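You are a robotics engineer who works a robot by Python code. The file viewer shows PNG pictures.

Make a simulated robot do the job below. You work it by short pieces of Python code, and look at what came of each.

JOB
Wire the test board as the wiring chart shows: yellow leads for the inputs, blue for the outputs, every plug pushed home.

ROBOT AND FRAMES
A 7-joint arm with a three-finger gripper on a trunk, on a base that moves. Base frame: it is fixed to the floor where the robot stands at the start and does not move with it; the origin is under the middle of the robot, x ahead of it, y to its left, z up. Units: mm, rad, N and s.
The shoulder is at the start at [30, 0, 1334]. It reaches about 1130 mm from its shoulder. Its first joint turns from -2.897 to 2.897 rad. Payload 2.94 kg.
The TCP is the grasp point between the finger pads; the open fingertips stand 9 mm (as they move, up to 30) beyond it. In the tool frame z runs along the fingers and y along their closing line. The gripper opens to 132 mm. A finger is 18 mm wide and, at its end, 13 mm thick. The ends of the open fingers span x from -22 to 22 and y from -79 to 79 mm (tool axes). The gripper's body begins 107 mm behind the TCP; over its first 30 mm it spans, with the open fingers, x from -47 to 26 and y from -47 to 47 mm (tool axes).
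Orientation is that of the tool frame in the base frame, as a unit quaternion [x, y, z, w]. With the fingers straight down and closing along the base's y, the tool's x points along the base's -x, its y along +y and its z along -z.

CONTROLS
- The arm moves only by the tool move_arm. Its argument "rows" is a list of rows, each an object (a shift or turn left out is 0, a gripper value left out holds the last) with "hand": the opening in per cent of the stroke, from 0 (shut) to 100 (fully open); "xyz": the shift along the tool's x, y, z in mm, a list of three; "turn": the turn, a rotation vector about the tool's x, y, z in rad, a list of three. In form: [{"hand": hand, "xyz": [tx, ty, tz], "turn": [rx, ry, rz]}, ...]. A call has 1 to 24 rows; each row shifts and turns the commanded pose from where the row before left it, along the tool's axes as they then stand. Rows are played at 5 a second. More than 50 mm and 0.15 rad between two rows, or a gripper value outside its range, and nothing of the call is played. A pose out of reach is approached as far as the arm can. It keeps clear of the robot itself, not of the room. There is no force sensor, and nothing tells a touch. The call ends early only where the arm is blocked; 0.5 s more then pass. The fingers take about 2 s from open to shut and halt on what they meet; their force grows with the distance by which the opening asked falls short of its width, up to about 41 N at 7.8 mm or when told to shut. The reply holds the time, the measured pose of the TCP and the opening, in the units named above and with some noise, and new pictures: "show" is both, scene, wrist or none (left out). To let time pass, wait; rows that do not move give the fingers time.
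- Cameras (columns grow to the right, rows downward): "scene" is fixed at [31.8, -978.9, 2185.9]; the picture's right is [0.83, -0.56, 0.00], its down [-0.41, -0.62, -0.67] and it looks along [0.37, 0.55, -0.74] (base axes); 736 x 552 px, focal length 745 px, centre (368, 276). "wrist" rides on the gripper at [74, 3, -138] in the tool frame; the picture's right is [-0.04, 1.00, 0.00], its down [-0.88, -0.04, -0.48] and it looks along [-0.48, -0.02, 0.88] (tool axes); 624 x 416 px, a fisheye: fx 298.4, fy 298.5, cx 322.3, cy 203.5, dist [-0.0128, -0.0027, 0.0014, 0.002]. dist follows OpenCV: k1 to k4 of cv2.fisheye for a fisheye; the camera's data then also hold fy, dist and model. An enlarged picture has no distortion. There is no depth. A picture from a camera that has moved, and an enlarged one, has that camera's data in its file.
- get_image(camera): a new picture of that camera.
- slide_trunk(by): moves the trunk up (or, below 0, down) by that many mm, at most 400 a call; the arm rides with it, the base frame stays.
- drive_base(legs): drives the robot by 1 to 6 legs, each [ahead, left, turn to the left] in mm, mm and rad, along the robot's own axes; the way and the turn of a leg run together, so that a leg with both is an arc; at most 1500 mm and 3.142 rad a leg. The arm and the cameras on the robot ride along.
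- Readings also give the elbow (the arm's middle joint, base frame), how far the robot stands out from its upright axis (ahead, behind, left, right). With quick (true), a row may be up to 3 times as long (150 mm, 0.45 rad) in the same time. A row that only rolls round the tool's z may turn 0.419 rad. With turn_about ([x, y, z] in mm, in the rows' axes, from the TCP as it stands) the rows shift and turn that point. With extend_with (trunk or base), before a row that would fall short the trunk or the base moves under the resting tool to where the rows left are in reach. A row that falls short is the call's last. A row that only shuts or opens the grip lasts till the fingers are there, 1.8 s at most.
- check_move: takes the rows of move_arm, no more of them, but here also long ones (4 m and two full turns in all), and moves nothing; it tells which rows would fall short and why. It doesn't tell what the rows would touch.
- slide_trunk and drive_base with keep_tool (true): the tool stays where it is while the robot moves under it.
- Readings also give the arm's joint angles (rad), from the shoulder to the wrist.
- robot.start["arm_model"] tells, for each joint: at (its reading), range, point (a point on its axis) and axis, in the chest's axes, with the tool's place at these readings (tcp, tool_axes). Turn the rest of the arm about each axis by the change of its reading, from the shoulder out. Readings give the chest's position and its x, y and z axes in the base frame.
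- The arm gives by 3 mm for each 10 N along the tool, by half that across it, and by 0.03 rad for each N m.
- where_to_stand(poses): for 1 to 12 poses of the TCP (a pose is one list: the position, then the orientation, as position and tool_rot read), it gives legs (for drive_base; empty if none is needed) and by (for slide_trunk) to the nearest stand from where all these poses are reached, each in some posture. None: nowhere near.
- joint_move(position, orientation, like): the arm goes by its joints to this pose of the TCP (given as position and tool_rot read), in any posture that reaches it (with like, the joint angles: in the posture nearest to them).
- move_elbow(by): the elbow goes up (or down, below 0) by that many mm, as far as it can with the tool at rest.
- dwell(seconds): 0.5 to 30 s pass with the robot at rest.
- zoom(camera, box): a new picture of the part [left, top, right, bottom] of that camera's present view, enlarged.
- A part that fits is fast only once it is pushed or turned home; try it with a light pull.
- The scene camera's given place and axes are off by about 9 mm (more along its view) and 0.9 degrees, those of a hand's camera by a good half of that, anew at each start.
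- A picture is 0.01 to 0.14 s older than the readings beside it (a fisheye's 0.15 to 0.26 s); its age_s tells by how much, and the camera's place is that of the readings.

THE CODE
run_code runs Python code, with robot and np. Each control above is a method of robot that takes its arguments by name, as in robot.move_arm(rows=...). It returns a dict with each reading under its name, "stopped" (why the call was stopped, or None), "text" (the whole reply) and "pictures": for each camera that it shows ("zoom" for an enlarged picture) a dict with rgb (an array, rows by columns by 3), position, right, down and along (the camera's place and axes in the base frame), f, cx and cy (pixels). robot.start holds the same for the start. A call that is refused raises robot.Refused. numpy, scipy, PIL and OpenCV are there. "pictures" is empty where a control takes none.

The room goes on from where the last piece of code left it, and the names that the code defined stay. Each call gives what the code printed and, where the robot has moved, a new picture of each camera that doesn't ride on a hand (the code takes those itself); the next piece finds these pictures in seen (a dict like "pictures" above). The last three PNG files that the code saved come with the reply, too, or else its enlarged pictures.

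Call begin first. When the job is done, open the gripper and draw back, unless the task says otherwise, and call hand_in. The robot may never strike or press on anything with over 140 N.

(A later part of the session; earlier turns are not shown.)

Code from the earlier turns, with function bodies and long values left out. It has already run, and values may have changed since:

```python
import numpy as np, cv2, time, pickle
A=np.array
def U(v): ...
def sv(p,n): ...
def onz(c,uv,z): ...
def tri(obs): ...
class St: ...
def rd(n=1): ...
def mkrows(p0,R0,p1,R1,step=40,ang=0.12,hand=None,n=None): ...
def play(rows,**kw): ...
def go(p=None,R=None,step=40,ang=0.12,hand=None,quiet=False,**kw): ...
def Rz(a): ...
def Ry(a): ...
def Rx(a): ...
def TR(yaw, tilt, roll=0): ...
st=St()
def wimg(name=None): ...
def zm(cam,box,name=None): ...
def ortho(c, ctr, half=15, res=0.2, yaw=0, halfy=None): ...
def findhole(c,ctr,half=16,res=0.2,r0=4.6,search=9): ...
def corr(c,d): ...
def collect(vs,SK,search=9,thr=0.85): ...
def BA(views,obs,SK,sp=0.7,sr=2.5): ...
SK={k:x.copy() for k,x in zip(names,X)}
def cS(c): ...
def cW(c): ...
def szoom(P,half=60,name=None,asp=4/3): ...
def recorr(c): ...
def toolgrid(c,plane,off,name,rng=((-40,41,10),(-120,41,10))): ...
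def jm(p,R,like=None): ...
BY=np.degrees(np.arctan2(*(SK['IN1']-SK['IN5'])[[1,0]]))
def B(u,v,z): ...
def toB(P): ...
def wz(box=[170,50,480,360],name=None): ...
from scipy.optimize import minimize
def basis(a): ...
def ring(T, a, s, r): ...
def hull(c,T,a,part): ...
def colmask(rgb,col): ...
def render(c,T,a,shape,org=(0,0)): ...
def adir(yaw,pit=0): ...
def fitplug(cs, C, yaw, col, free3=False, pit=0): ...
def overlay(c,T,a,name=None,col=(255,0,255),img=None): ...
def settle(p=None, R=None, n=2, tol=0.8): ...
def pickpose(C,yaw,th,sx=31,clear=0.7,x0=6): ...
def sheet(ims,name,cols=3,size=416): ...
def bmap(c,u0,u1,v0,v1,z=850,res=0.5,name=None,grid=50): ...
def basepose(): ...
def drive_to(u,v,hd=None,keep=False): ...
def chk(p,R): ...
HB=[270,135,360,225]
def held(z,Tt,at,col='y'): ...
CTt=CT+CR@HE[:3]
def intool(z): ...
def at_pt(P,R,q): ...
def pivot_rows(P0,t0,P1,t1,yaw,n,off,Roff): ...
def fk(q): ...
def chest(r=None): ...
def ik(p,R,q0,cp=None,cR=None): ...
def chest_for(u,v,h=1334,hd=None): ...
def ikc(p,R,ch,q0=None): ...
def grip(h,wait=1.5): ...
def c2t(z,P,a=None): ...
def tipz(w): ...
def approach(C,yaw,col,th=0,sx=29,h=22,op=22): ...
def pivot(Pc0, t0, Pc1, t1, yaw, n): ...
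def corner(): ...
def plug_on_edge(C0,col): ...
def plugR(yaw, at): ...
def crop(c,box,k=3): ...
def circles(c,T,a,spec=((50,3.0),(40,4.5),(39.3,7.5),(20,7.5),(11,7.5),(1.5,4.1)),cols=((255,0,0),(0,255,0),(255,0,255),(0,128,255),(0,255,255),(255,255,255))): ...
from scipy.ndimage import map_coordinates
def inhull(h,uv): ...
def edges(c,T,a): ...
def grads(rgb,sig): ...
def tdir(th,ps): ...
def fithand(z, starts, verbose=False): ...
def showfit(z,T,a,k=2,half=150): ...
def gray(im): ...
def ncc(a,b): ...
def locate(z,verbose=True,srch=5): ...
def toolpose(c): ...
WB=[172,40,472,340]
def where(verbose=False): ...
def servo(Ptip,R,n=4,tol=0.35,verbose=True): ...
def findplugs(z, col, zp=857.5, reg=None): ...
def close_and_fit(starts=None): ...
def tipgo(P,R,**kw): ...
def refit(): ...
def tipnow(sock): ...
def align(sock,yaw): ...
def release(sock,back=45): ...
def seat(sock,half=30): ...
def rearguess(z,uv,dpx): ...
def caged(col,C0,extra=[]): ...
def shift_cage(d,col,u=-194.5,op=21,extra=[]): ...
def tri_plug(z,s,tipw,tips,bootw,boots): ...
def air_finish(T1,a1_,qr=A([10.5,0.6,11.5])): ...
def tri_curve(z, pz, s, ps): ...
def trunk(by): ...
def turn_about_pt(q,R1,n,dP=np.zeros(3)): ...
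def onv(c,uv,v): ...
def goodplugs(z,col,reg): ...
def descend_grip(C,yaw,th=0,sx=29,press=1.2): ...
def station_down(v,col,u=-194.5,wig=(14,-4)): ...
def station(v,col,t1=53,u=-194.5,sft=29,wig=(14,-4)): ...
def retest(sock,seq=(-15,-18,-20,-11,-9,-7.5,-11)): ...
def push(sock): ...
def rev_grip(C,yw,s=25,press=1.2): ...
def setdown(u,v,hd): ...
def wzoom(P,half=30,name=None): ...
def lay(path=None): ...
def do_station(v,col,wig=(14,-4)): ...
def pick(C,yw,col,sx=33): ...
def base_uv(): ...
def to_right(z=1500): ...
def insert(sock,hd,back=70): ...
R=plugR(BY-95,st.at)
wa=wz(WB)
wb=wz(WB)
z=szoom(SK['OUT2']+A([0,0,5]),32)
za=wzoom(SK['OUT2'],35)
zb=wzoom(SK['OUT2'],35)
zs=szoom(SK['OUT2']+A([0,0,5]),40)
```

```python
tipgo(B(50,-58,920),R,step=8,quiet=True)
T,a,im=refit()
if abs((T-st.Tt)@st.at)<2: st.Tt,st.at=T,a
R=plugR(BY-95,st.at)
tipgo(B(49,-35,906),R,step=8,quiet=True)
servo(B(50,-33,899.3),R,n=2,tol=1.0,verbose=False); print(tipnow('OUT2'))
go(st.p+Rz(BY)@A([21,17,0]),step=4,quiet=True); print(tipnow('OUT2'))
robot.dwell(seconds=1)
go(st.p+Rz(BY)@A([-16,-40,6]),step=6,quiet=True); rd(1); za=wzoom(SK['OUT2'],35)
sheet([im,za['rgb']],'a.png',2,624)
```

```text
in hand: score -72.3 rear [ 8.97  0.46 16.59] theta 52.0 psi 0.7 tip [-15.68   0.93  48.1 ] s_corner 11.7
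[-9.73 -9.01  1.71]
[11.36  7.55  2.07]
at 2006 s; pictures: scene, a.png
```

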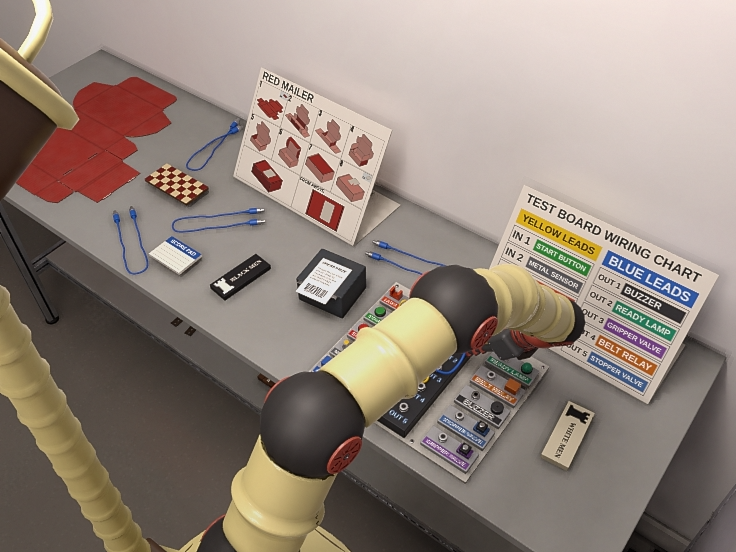

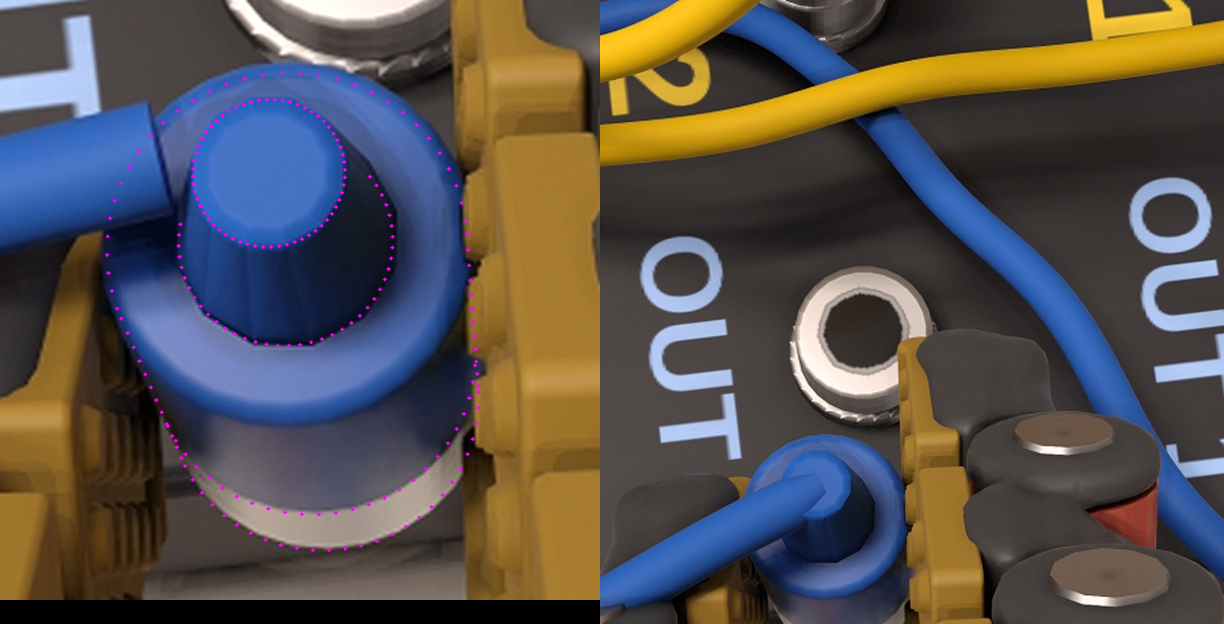

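```python
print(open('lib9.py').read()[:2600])
z=wz(HB)
th=np.degrees(np.arctan2(st.at[2],-st.at[0])); Pr=st.Tt-40*st.at; los=U(Pr-CTt)
T,a=fithand(z,[(Pr+los*k,th,0.5) for k in (-3,0,2,4,6)],verbose=True)
sheet([showfit(z,T,a),showfit(z,st.Tt,st.at)],'a.png',2,600)
```

```text
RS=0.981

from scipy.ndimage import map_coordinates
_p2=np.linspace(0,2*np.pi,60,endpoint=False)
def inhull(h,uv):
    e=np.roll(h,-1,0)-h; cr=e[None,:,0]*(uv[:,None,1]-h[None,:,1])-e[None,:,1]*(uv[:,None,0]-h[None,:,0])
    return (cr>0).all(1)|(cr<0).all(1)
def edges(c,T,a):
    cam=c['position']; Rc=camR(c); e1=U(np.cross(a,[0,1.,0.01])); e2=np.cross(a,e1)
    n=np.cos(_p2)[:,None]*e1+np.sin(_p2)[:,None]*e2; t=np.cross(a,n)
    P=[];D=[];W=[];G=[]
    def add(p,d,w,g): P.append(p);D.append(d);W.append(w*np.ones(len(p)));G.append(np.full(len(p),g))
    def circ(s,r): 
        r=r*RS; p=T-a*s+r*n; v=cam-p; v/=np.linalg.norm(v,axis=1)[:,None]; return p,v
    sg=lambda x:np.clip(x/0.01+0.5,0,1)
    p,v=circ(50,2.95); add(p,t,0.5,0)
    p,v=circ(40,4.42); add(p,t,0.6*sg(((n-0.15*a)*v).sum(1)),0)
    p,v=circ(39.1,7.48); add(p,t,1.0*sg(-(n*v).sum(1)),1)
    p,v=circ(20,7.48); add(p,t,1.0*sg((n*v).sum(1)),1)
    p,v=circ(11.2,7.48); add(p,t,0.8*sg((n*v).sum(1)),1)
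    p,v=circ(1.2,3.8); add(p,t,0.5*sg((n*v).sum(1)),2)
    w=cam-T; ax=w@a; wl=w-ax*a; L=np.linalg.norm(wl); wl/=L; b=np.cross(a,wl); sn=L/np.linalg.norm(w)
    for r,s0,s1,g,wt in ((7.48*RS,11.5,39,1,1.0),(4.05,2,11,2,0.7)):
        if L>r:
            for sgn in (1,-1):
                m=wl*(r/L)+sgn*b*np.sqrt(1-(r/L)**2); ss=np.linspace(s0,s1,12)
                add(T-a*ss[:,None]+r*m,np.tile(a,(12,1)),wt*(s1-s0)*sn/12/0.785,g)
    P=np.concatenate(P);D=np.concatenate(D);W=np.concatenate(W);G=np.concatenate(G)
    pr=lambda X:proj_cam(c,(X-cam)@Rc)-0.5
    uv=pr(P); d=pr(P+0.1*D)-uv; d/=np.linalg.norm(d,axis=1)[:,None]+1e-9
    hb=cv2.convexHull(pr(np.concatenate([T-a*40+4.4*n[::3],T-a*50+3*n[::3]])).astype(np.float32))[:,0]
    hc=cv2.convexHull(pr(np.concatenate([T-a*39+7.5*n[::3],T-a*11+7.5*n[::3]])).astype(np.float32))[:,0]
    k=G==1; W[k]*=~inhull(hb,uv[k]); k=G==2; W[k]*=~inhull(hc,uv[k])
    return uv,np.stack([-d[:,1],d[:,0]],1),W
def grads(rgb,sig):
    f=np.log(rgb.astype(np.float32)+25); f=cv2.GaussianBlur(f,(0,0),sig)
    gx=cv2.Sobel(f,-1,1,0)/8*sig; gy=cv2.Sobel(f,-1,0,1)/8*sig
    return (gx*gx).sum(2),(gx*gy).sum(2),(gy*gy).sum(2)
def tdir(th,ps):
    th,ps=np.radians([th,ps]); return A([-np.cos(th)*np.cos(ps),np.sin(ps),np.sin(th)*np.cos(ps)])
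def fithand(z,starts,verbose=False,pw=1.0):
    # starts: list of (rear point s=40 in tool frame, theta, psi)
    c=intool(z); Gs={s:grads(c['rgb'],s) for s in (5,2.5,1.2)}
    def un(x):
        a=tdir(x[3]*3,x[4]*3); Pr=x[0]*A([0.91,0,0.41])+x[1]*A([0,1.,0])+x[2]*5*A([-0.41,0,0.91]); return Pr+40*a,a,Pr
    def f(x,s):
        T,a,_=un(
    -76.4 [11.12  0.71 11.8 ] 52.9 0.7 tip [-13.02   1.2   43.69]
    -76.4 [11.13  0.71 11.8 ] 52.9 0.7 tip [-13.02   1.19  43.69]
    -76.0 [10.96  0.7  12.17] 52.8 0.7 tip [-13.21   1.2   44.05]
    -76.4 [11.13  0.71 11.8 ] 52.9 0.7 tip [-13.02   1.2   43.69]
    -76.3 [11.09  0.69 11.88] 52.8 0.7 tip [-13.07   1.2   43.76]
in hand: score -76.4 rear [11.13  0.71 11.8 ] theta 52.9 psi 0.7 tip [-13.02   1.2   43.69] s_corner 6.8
at 2006 s; pictures: a.png
```

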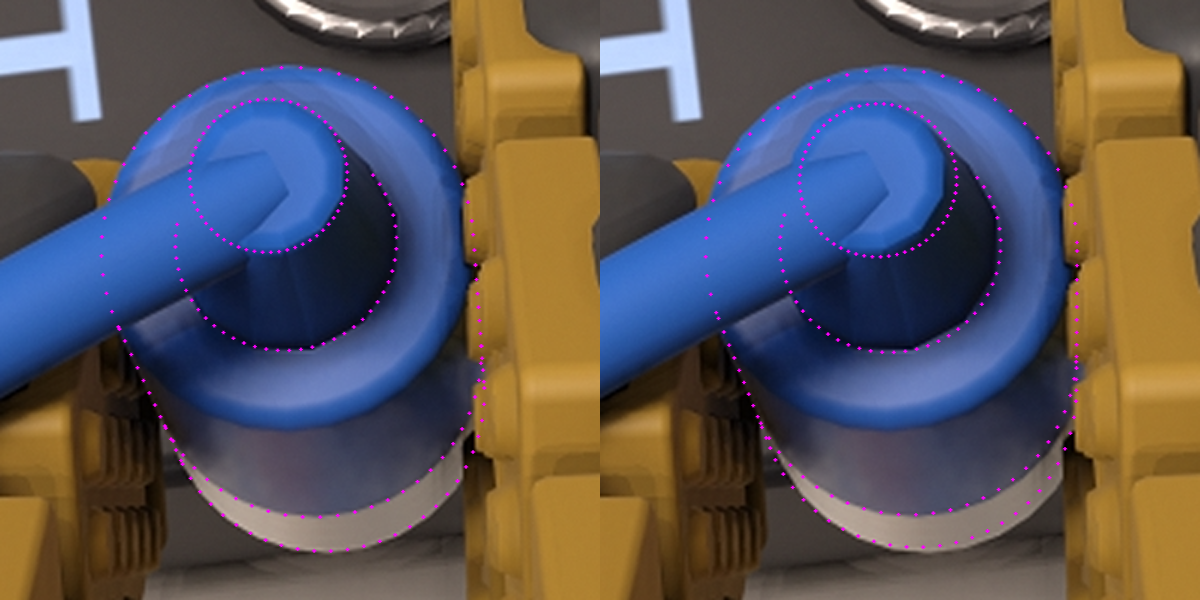

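```python
import io,contextlib,re
def fit1(z,start,pw=1.0):
    b=io.StringIO()
    with contextlib.redirect_stdout(b): T,a=fithand(z,[start],pw=pw)
    return float(re.search(r'score (-?[\d.]+)',b.getvalue()).group(1)),T,a,b.getvalue().strip()
def refit():
    z=wz(HB); th=np.degrees(np.arctan2(st.at[2],-st.at[0])); Pr=st.Tt-40*st.at; los=U(Pr-CTt); out=[]
    for k,dt in ((0,0),(-3,0.5),(2,-1),(-1,2.5)):
        s,T,a,txt=fit1(z,(Pr+los*k,th+dt,0.9)); dd=(T-40*a-Pr)@los
        out.append((s+1.5*max(0,dd-0.5)+0.5*max(0,-dd-0.5),T,a,txt))
    out.sort(key=lambda o:o[0]); print(out[0][3]); T,a=out[0][1:3]
    return T,a,showfit(z,T,a)
st.Tt,st.at=T,a
tipgo(SK['OUT2']+A([0,0,14]),plugR(BY-95,st.at),step=8,quiet=True)
ok,im=insert('OUT2',BY-95,back=35)
rd(1); w=wz(WB); sheet([im,w['rgb']],'a.png',2,624)
```

```text
in hand: score -56.0 rear [ 8.28  0.47 18.09] theta 51.7 psi 0.6 tip [-16.48   0.9   49.5 ] s_corner 13.2
aligned [ 0.15  0.35 -0.2 ]
[(0, [0.5, 0.1, 1.0]), (-3, [0.2, -0.2, -2.3]), (-6, [0.7, 0.3, -5.7]), (-9, [-0.5, 0.3, -7.9]), (-12, [-0.5, 0.4, -10.5]), (-15, [-0.5, 0.4, -11.9]), (-18, [-0.5, 0.4, -13.2])]
in hand: score -72.2 rear [10.43  0.71 11.37] theta 54.6 psi 0.9 tip [-12.74   1.33  43.97] s_corner 7.4
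home -13.2, under pull -12.6, pushed again -13.1, rest -13.0, slip -6.7
OUT2 False
at 2024 s; pictures: scene, a.png
```

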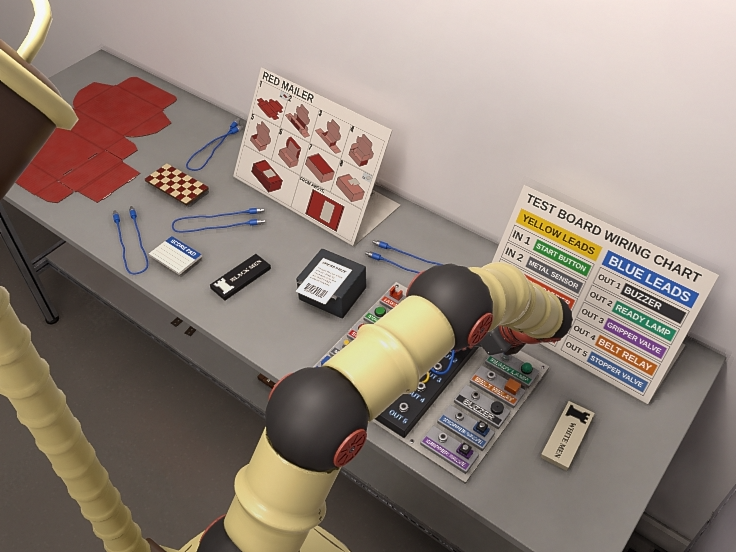

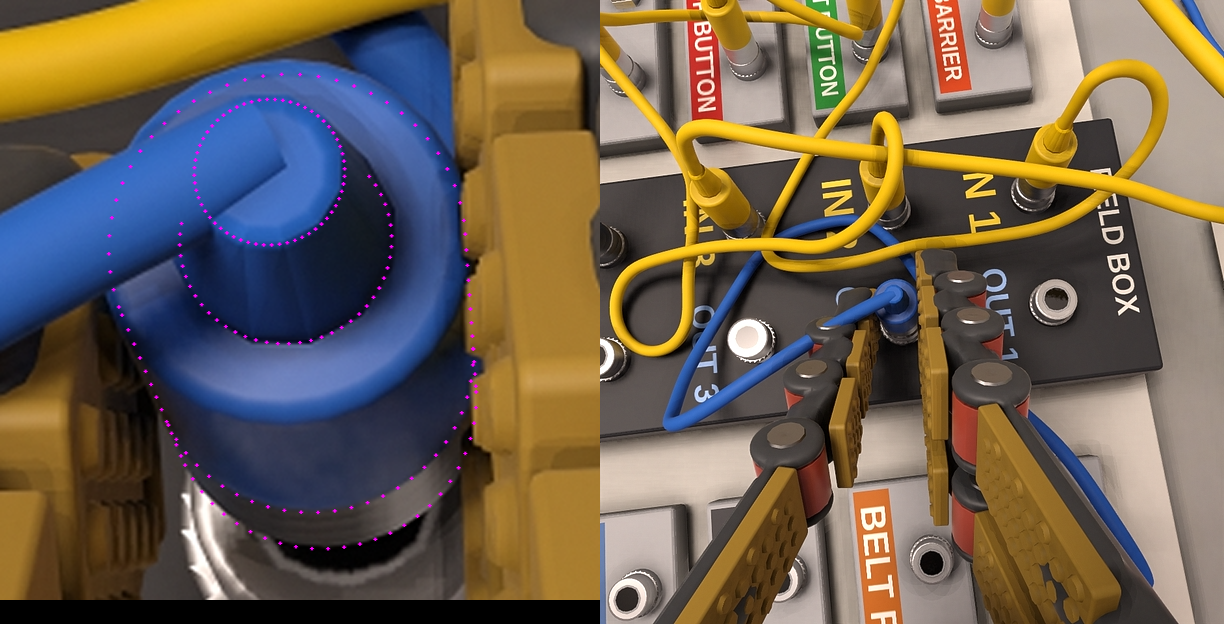

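```python
st.Tt,st.at=A([-12.74,1.33,43.97]),tdir(54.6,0.9)
e=tipnow('OUT2'); print(e)
st.z0=st.p[2]+1.0-e[2]
retest('OUT2',(-9,-12,-15,-18,-11,-9,-17.5,-12))
T,a,im=refit(); print((T-st.Tt)@st.at); sv(im,'a.png')
```

```text
[-0.03 -0.18 -6.38]
[(-9, [-0.03, -0.18, -6.39]), (-12, [-0.01, -0.18, -6.63]), (-15, [-0.03, 0.02, -10.42]), (-18, [-0.02, 0.03, -10.41]), (-11, [-0.03, -0.01, -10.43]), (-9, [-0.04, -0.02, -10.41]), (-17.5, [-0.02, 0.02, -10.48]), (-12, [-0.02, 0.01, -10.45])]
in hand: score -68.7 rear [10.4   0.71 11.46] theta 54.6 psi 0.8 tip [-12.79   1.3   44.04] s_corner 7.5
0.08880114420449635
at 2032 s; pictures: scene, a.png
```

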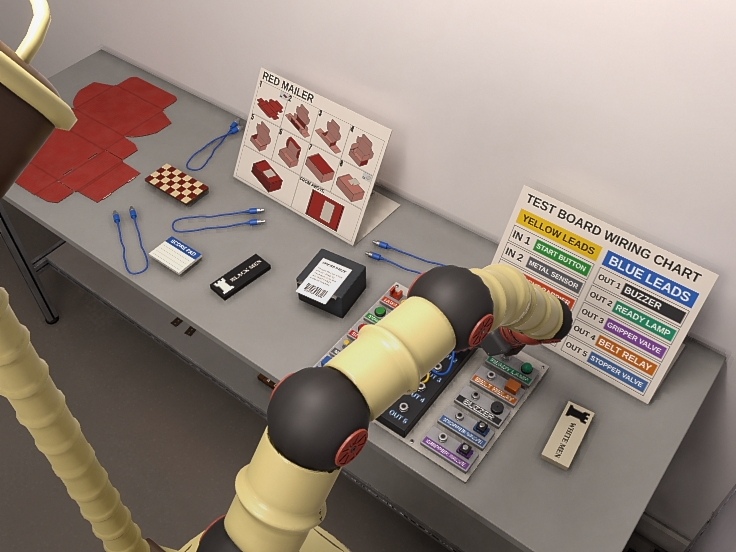

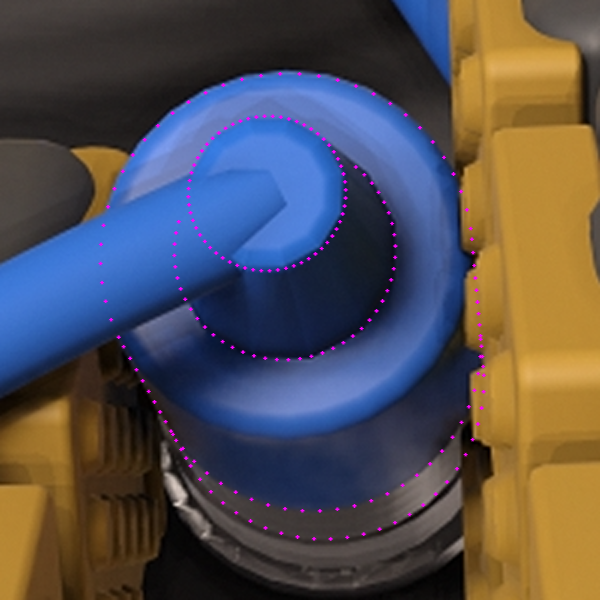

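```python
def fit_fixed(z,Pr0,th0,w=6.0):
    c=intool(z); Gs={s:grads(c['rgb'],s) for s in (5,2.5,1.2)}; los=U(Pr0-CTt); e1=U(np.cross([0,1.,0],los)); e2=np.cross(los,e1)
    def un(x):
        a=tdir(x[3]*3,x[4]*3); Pr=Pr0+x[0]*e1+x[1]*e2+x[2]*2*los; return Pr+40*a,a,Pr
    def f(x,s,ww):
        T,a,Pr=un(x); uv,n,W=edges(c,T,a); co=[uv[:,1],uv[:,0]]
        xx,xy,yy=[map_coordinates(g,co,order=1) for g in Gs[s]]
        gn=(xx*n[:,0]**2+2*xy*n[:,0]*n[:,1]+yy*n[:,1]**2).clip(0); gt=(xx+yy-gn).clip(0)
        g=(np.sqrt(gn)-np.sqrt(gt)).clip(0)
        return -float((W*(np.tanh(g/0.15)-0.15)).sum())+0.5*(Pr[1]-0.6)**2+0.02*(x[4]*3-1)**2+ww*(2*x[2])**2
    best=None
    for dt in (0,-2,2):
        x=A([0,0,0,(th0+dt)/3,0.3])
        for s,sz,ww in ((5,0.7,w*3),(2.5,0.35,w),(1.2,0.15,w/4)):
            r=minimize(f,x,args=(s,ww),method='Nelder-Mead',options=dict(initial_simplex=np.vstack([x,x+sz*np.eye(5)]),xatol=0.02,fatol=0.05,maxfev=250)); x=r.x
        if best is None or r.fun<best[0]: best=(r.fun,x)
    T,a,Pr=un(best[1]); return best[0],T,a,'kept depth: score %.1f rear %s theta %.1f psi %.1f tip %s'%(best[0],np.round(Pr,2),best[1][3]*3,best[1][4]*3,np.round(T,2))
def refit():
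    z=wz(HB); th=np.degrees(np.arctan2(st.at[2],-st.at[0])); Pr=st.Tt-40*st.at; los=U(Pr-CTt)
    out=[fit_fixed(z,Pr,th)]
    for k,dt in ((-3,0.5),(2,-1)):
        s,T,a,txt=fit1(z,(Pr+los*k,th+dt,0.9)); dd=(T-40*a-Pr)@los
        out.append((s+(3 if dd<0 else 6+3*dd),T,a,txt))
    out.sort(key=lambda o:o[0]); print(out[0][3]); T,a=out[0][1:3]
    return T,a,showfit(z,T,a)
release('OUT2',35); w1=wz(WB)
go(st.p-st.R[:,2]*50,step=10,quiet=True); go(st.p+A([0,0,100]),quiet=True); rd(1); w2=wz(WB)
go(B(-150,-60,1220),TR(BY-40,0),quiet=True)
drive_to(-620,560,BY)
s1=seat('OUT2'); s2=seat('READY'); z=szoom(B(0,-50,920),170)
sheet([w1['rgb'],w2['rgb'],z['rgb'],s1,s2],'a.png',3,624)
```

```text
base [-620.99  548.54    0.  ] 0.314 tool [-127.5   616.05 1219.9 ] moved [-192.21  648.54   -0.1 ] [-0.148, -0.244, 0.714, 1.637, 0.0, 1.03, 0.853]
at 2046 s; pictures: scene, a.png
```

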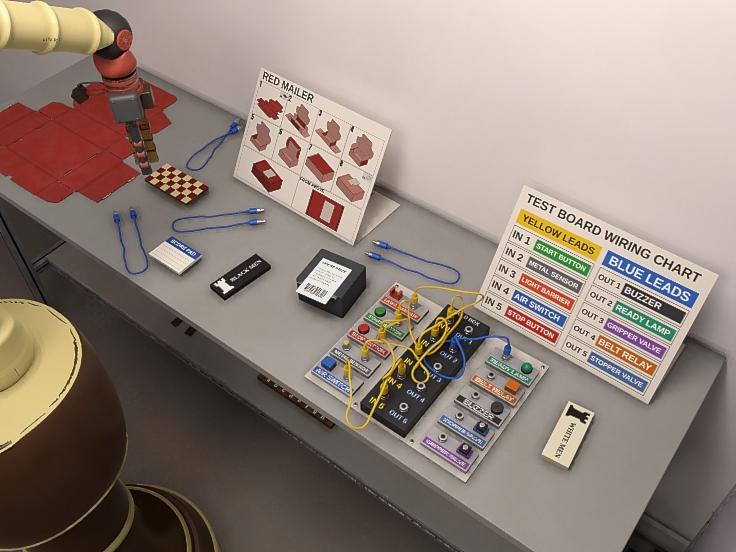

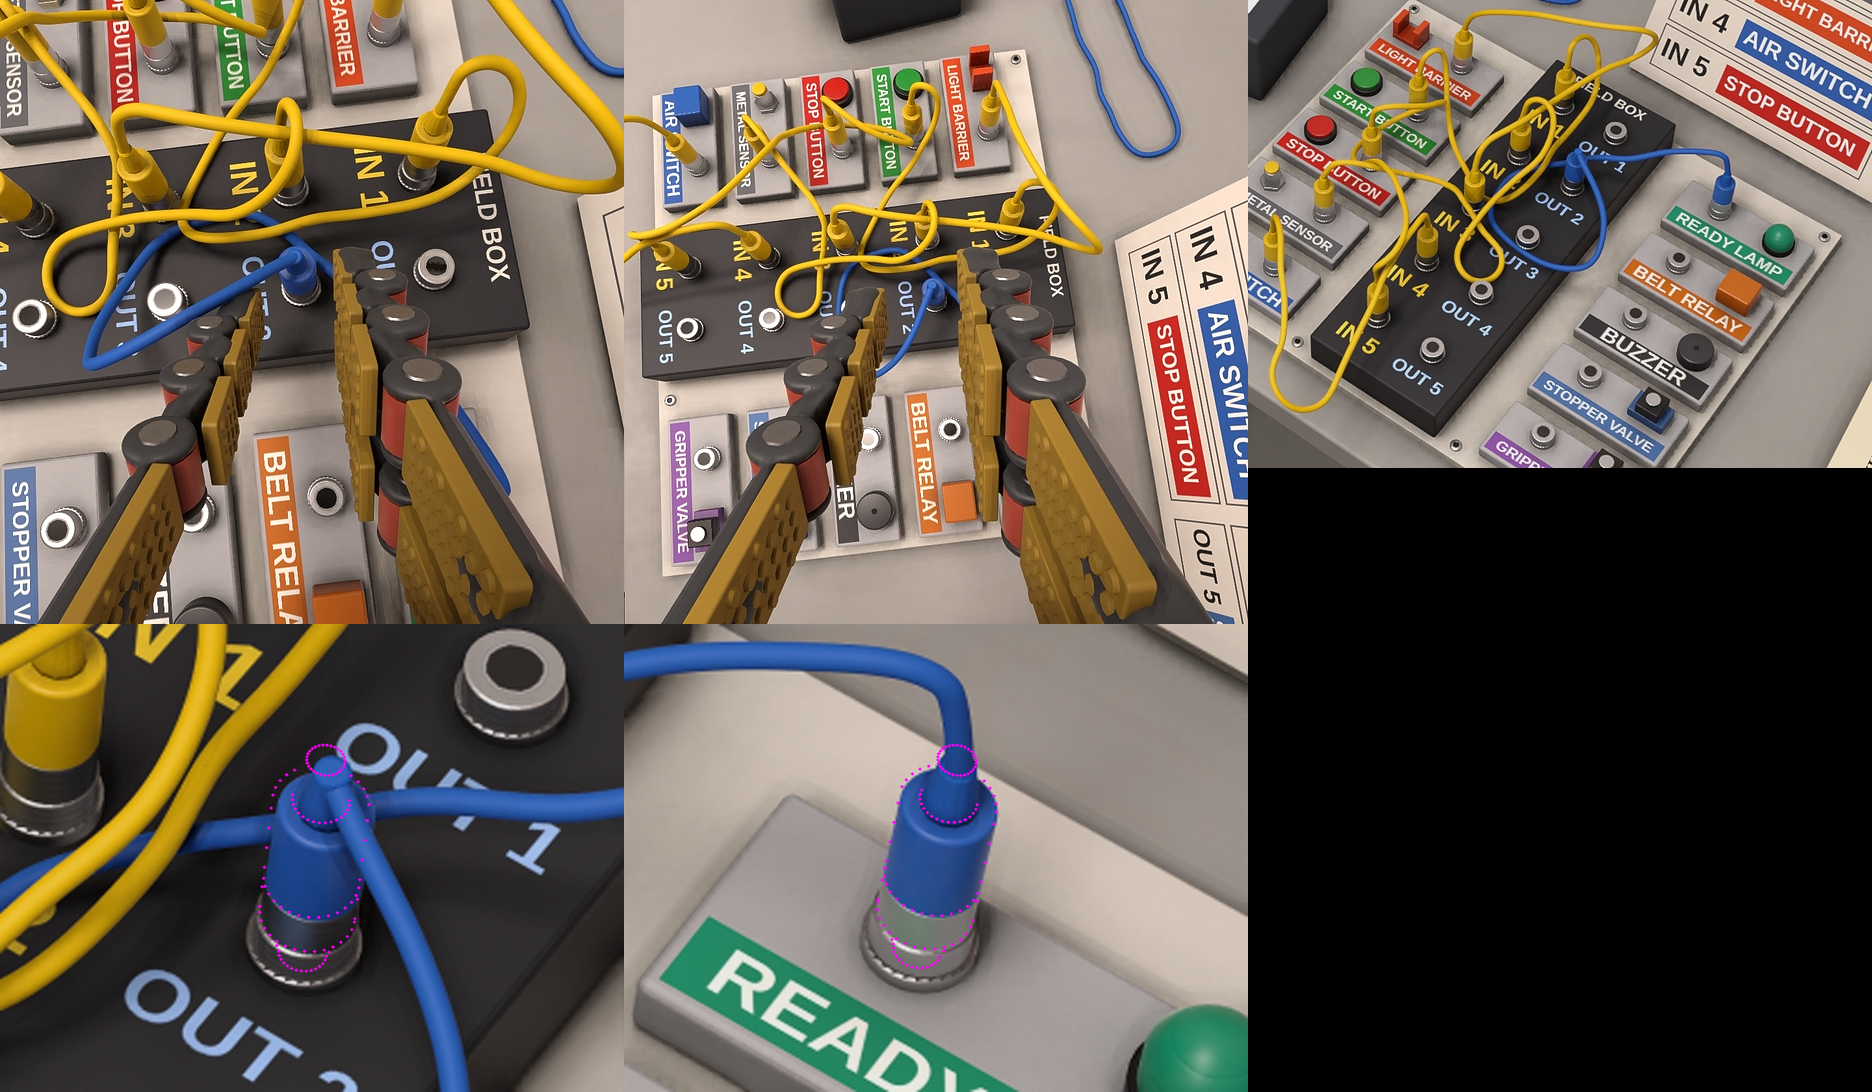

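```python
def allplugs(z,col,reg):
    b=io.StringIO()
    with contextlib.redirect_stdout(b): goodplugs(z,col,reg)
    print(b.getvalue().strip()); out=[]
    for m in re.finditer(r'plug \[\s*(\S+)\s+(\S+)\s+\S+\s*\] yaw\(B\) (\S+) (\S+)',b.getvalue()):
        u,v,y,s=map(float,m.groups()); out.append((B(u,v,857.5),BY+(y+180)%360-180,s))
    return out
zs=szoom(B(135,620,857),70); g=allplugs(zs,'b',(60,200,560,680))
g.sort(key=lambda e:-toB(e[0])[0])
go(B(100,620,1050),TR(g[0][1],0),quiet=True)
ok,im=pick(g[0][0],g[0][1],'b',33); print(ok)
if ok:
    go(st.p+A([0,0,100]),step=15,quiet=True)
    go(B(115,610,1200),step=20,quiet=True)
    go(B(100,580,1400),step=15,quiet=True)
print(rd(2)[2])
w=wimg(); sheet([im,w['rgb']],'a.png',2,624)
```

```text
plug [142.94 635.8  857.5 ] yaw(B) -45.7 -358
plug [112.86 606.29 857.5 ] yaw(B) -46.1 -355
refit [142.23 634.94 857.5 ] -45.6 shift [-0.41 -1.05  0.  ] -387 q [-0.119, 0.808, 0.609, 0.867, -0.002, 0.846, 0.908]
grip err [0.81 0.04 0.1 ] [ 1.11 -0.36  0.  ] opening 14.9 lifted 14.9
True
14.9
at 2079 s; pictures: scene, a.png
```

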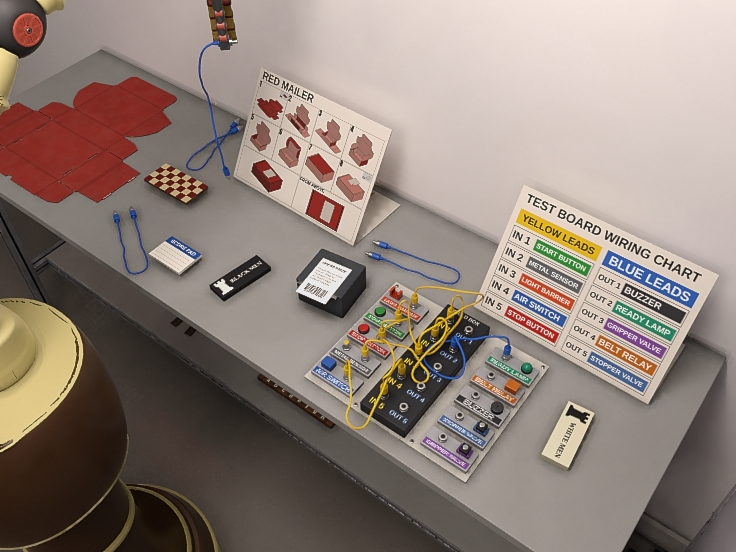

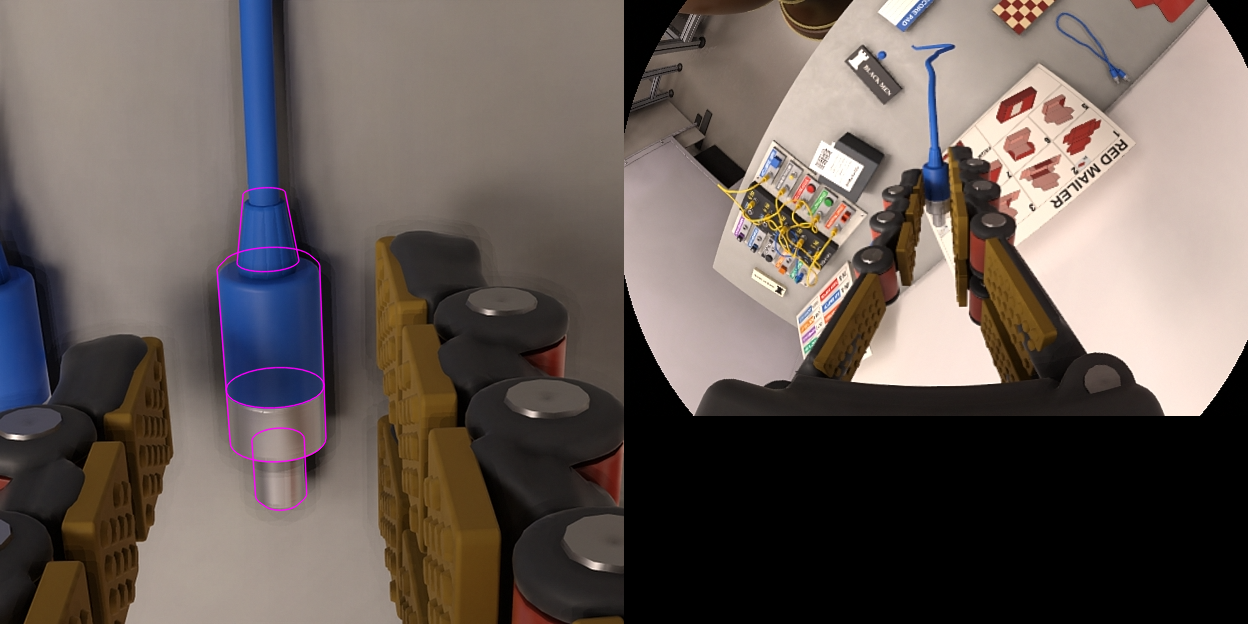

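```python
to_right()
def lay_right():
    for u,v,z,h in [(-95,-162,1305,90),(-95,-168,1262,90),(-95,-200,1215,90),(-98,-258,1150,92),(-110,-308,1080,98),(-135,-318,1010,108),(-160,-295,950,118),(-168,-280,900,118)]:
        go(B(u,v,z),TR(BY+h,0),step=10,quiet=True)
    go(B(-188,-278,905),TR(BY+100,-42),step=10,quiet=True); print(rd(1)[2])
    w=wimg(); m=bmap(w,-260,60,-560,-150,853,0.6)
    sheet([w['rgb'],m],'a.png',2,700)
lay_right()
```

```text
base [-659.76 -284.26    0.  ] 0.319 tool [ -81.28 -171.85 1498.4 ] moved [ 224.1  -800.59   -1.6 ] [-0.199, 0.115, 0.253, 1.082, 0.003, 1.688, -1.379]
14.9 [-0.187, 0.012, 0.457, 1.377, 0.003, 1.29, -1.391]
14.9
at 2131 s; pictures: scene, a.png
```

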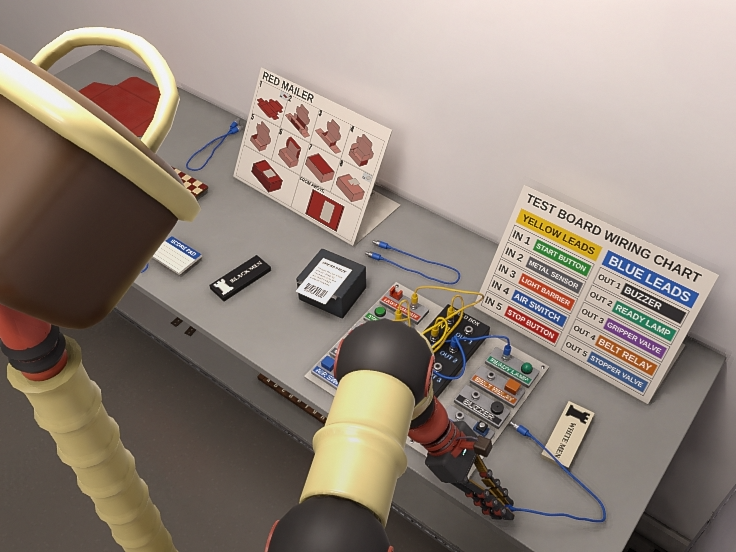

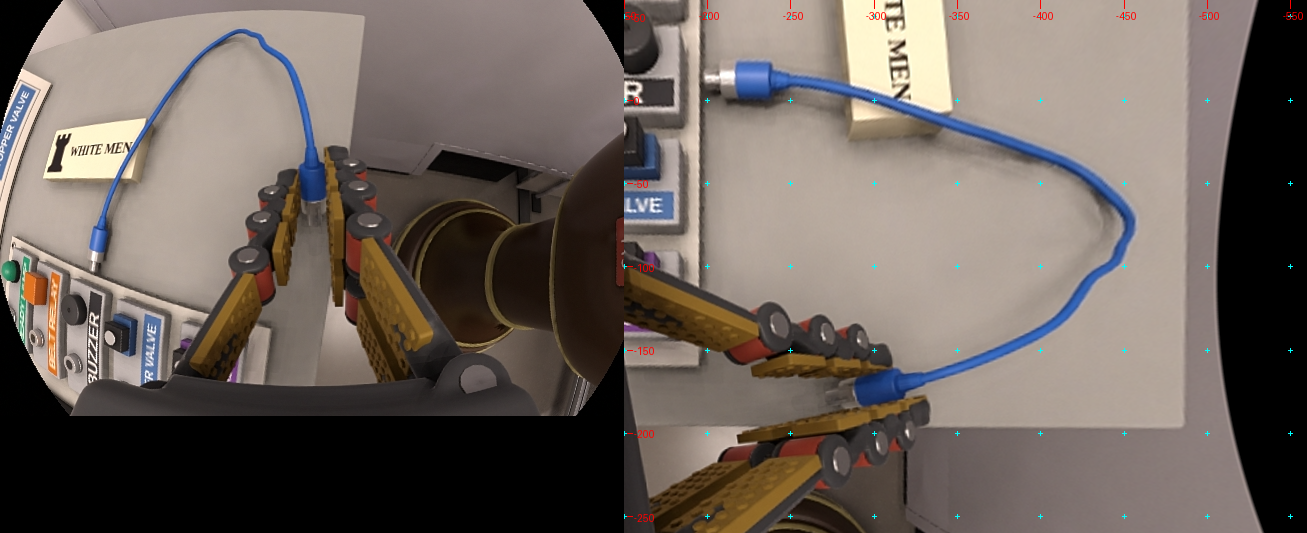

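```python
go(B(-190,-275,897),TR(BY+92,0),step=10,quiet=True)
d,ims=do_station(-268,'b',wig=(2,-5))
sheet(ims,'a.png',2,500)
```

```text
corner [-196.3  -267.87  849.07]
open 18.8
plug [-194.48 -262.18  857.5 ] 99.4 -362 tool [ 4.33 -0.39 21.52] [-0.99  0.17  0.  ] s_foot 34.4
corner [-193.1  -262.79  850.86] [0.456, 0.394, 1.25, 1.159, 0.93, 1.112, -2.803]
in hand: score -74.9 rear [ 9.45 -1.73 14.47] theta 54.1 psi 18.2 tip [-12.81  10.74  45.28] s_corner 8.0
shift forward by 0.9
at 2147 s; pictures: scene, a.png
```

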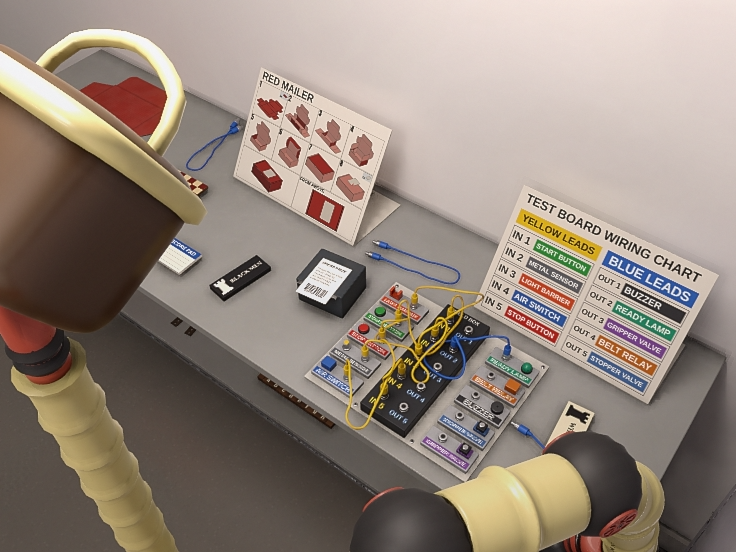

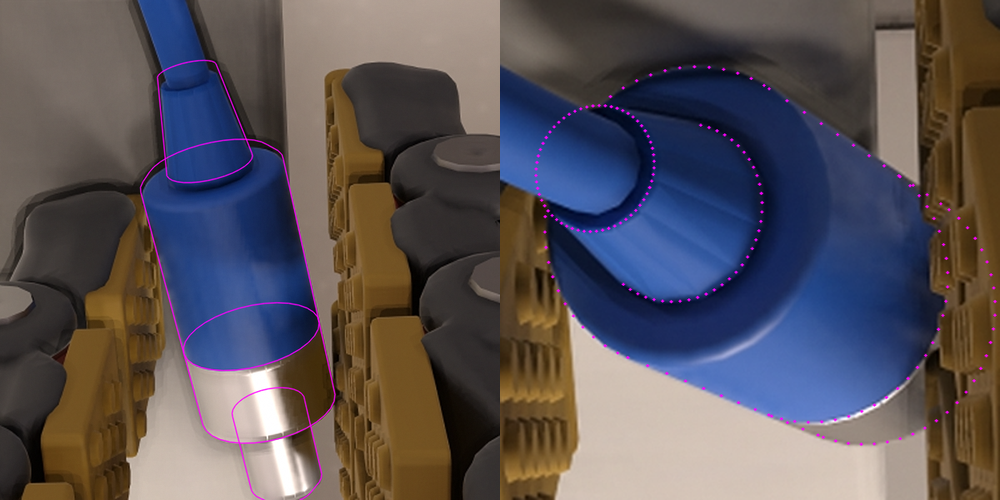

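```python
im=close_and_fit()
def hang_and_turn():
    go(st.p+A([0,0,60]),step=20,quiet=True)
    tipgo(B(-150,-270,1000),TR(BY+90,10),step=20,quiet=True)
    tipgo(B(-90,-250,1150),plugR(BY+80,st.at),step=20,quiet=True)
    tipgo(B(-90,-270,1270),plugR(BY+50,st.at),step=15,quiet=True)
    for h in (0,-45,-90): tipgo(B(-90,-295,1270),plugR(BY+h,st.at),step=15,ang=0.1,quiet=True)
    drive_to(-640,-130,BY,keep=True)
    robot.dwell(seconds=3); print(rd(1)[2])
hang_and_turn()
w0=wimg()
st.Tt,st.at,im2=refit()
R=plugR(BY-90,st.at)
for p in [(-100,-310,1205),(-98,-305,1175),(-70,-265,1115),(-10,-200,1050),(45,-140,990)]:
    tipgo(B(*p),R,step=12,quiet=True)
tipgo(SK['BELT']+A([0,0,50]),R,step=12,quiet=True)
print(rd(1)[2],st.last['joint angles'])
w=wimg(); wb=wz(WB)
sheet([im,im2,w['rgb'],wb['rgb']],'a.png',2,624)
```

```text
closed 14.3 lifted 14.6
in hand: score -79.5 rear [ 9.71  0.52 14.41] theta 53.0 psi 1.0 tip [-14.38   1.22  46.33] s_corner 9.8
base [-638.06 -132.02    0.  ] 0.315 tool [ -91.16 -315.8  1317.1 ] moved [ 0.68 -4.38  1.44] [0.585, 0.166, 0.555, 1.187, 0.517, 1.632, 0.911]
14.4
kept depth: score -72.4 rear [10.    0.65 14.18] theta 51.7 psi 1.0 tip [-14.81   1.35  45.55]
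14.4 [0.243, 0.667, 0.684, 1.012, 0.728, 1.107, 0.881]
at 2193 s; pictures: scene, a.png
```

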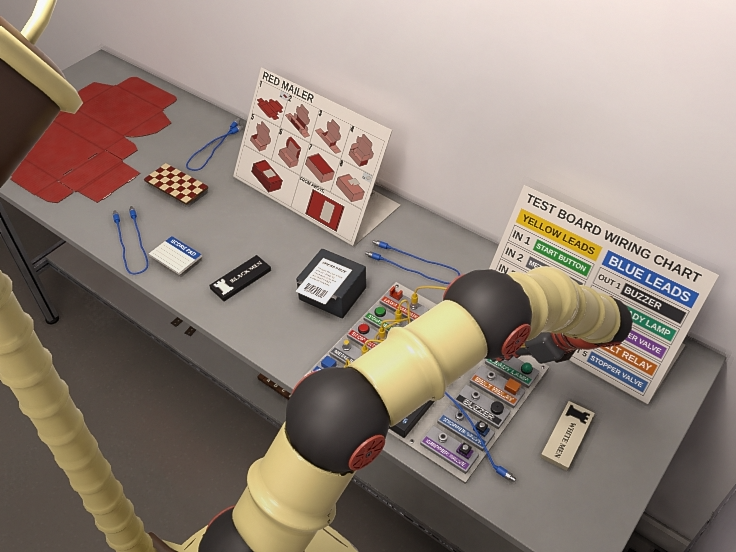

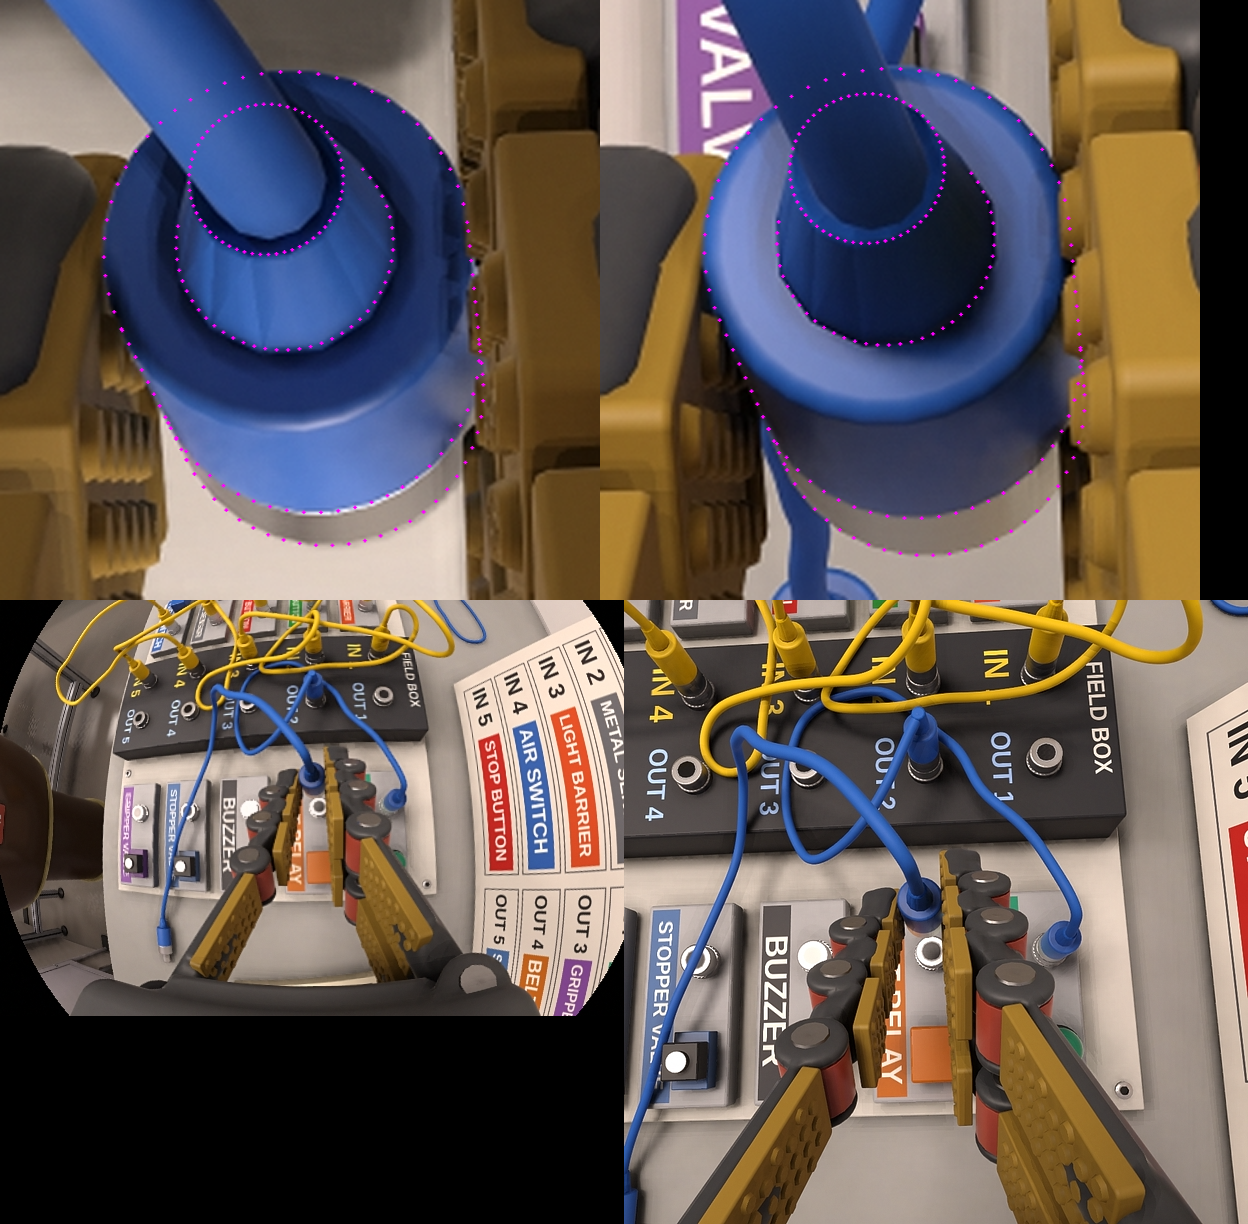

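```python
zs=szoom(B(-20,-165,880),110); sv(zs,'a.png')
zw=wzoom(B(55,-165,890),35); sv(zw,'b.png')
```

```text
at 2193 s; pictures: a.png, b.png
```

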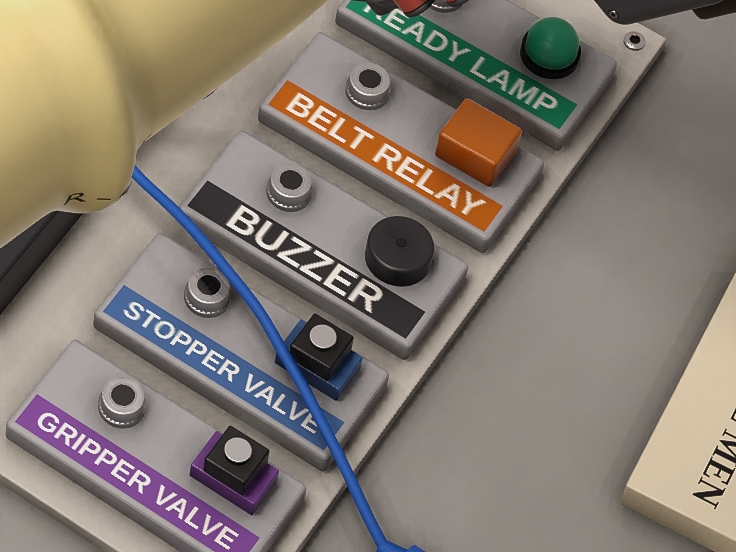

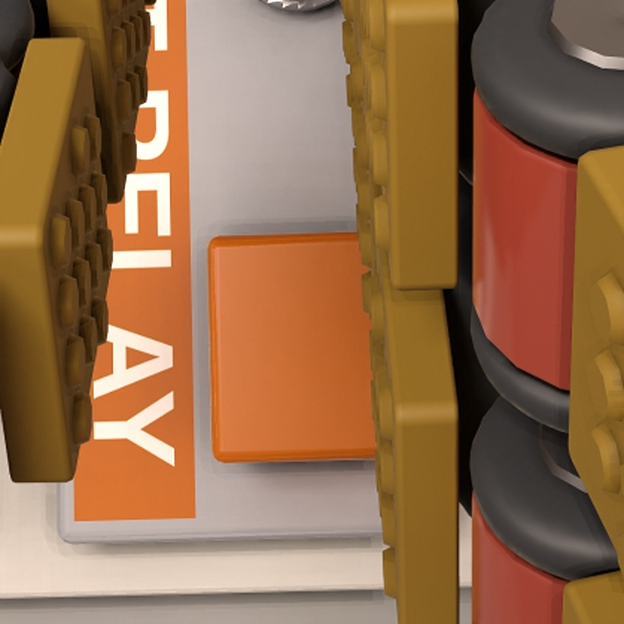

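```python
print('relay near-left top',toB(tri([(zw,(211,239)),(zs,(437,139))])[0]),'far',toB(tri([(zw,(213,459)),(zs,(492,167))])[0]))
for n,uv in (('stopper',(322,335)),('grip',(238,450)),('buzz',(401,243))):
    print(n,toB(onv(zs,uv,-165)))
print('valve corner',toB(onz(zs,(288,347),897)),toB(onz(zs,(313,314),897)))
```

```text
relay near-left top [  48.4  -155.84  884.09] far [  48.23 -180.62  887.06]
stopper [-618.37  323.17  882.34]
grip [-674.55  341.87  879.35]
buzz [-559.92  303.71  868.88]
valve corner [ -74.56 -160.88  897.  ] [ -56.73 -160.9   897.  ]
at 2193 s; pictures: none, as the robot has not moved
```

```python
tipgo(SK['BELT']+A([0,0,25]),R,step=12,quiet=True)
ok,im=insert('BELT',BY-90)
ims=[im]
if ok:
    go(st.p+A([0,0,60]),quiet=True); go(B(-130,-270,1010),TR(BY-100,0),quiet=True)
    rd(1); w=wimg(); zs=szoom(B(-60,-200,870),130); g=allplugs(zs,'b',(-199,20,-340,-200)); ims+=[w['rgb'],zs['rgb']]
sheet(ims,'a.png',3,624)
```

```text
kept depth: score -74.5 rear [10.22  0.58 14.12] theta 51.0 psi 0.8 tip [-14.94   1.11  45.21]
aligned [0.   0.2  0.71]
[(0, [0.1, 0.8, -0.5]), (-3, [-0.3, 0.3, -2.6]), (-6, [-0.2, 0.3, -5.1]), (-9, [-0.2, 0.3, -6.5]), (-12, [-0.2, 0.3, -7.8]), (-15, [-0.2, 0.3, -11.7]), (-18, [-0.3, 0.2, -11.7])]
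kept depth: score -75.2 rear [10.33  0.59 14.07] theta 50.6 psi 0.4 tip [-15.08   0.88  44.97]
home -11.7, under pull -11.6, pushed again -11.8, rest -11.7, slip -0.1
BELT True
plug [ -90.73 -246.73  857.5 ] yaw(B) -85.5 -252
at 2216 s; pictures: scene, a.png
```

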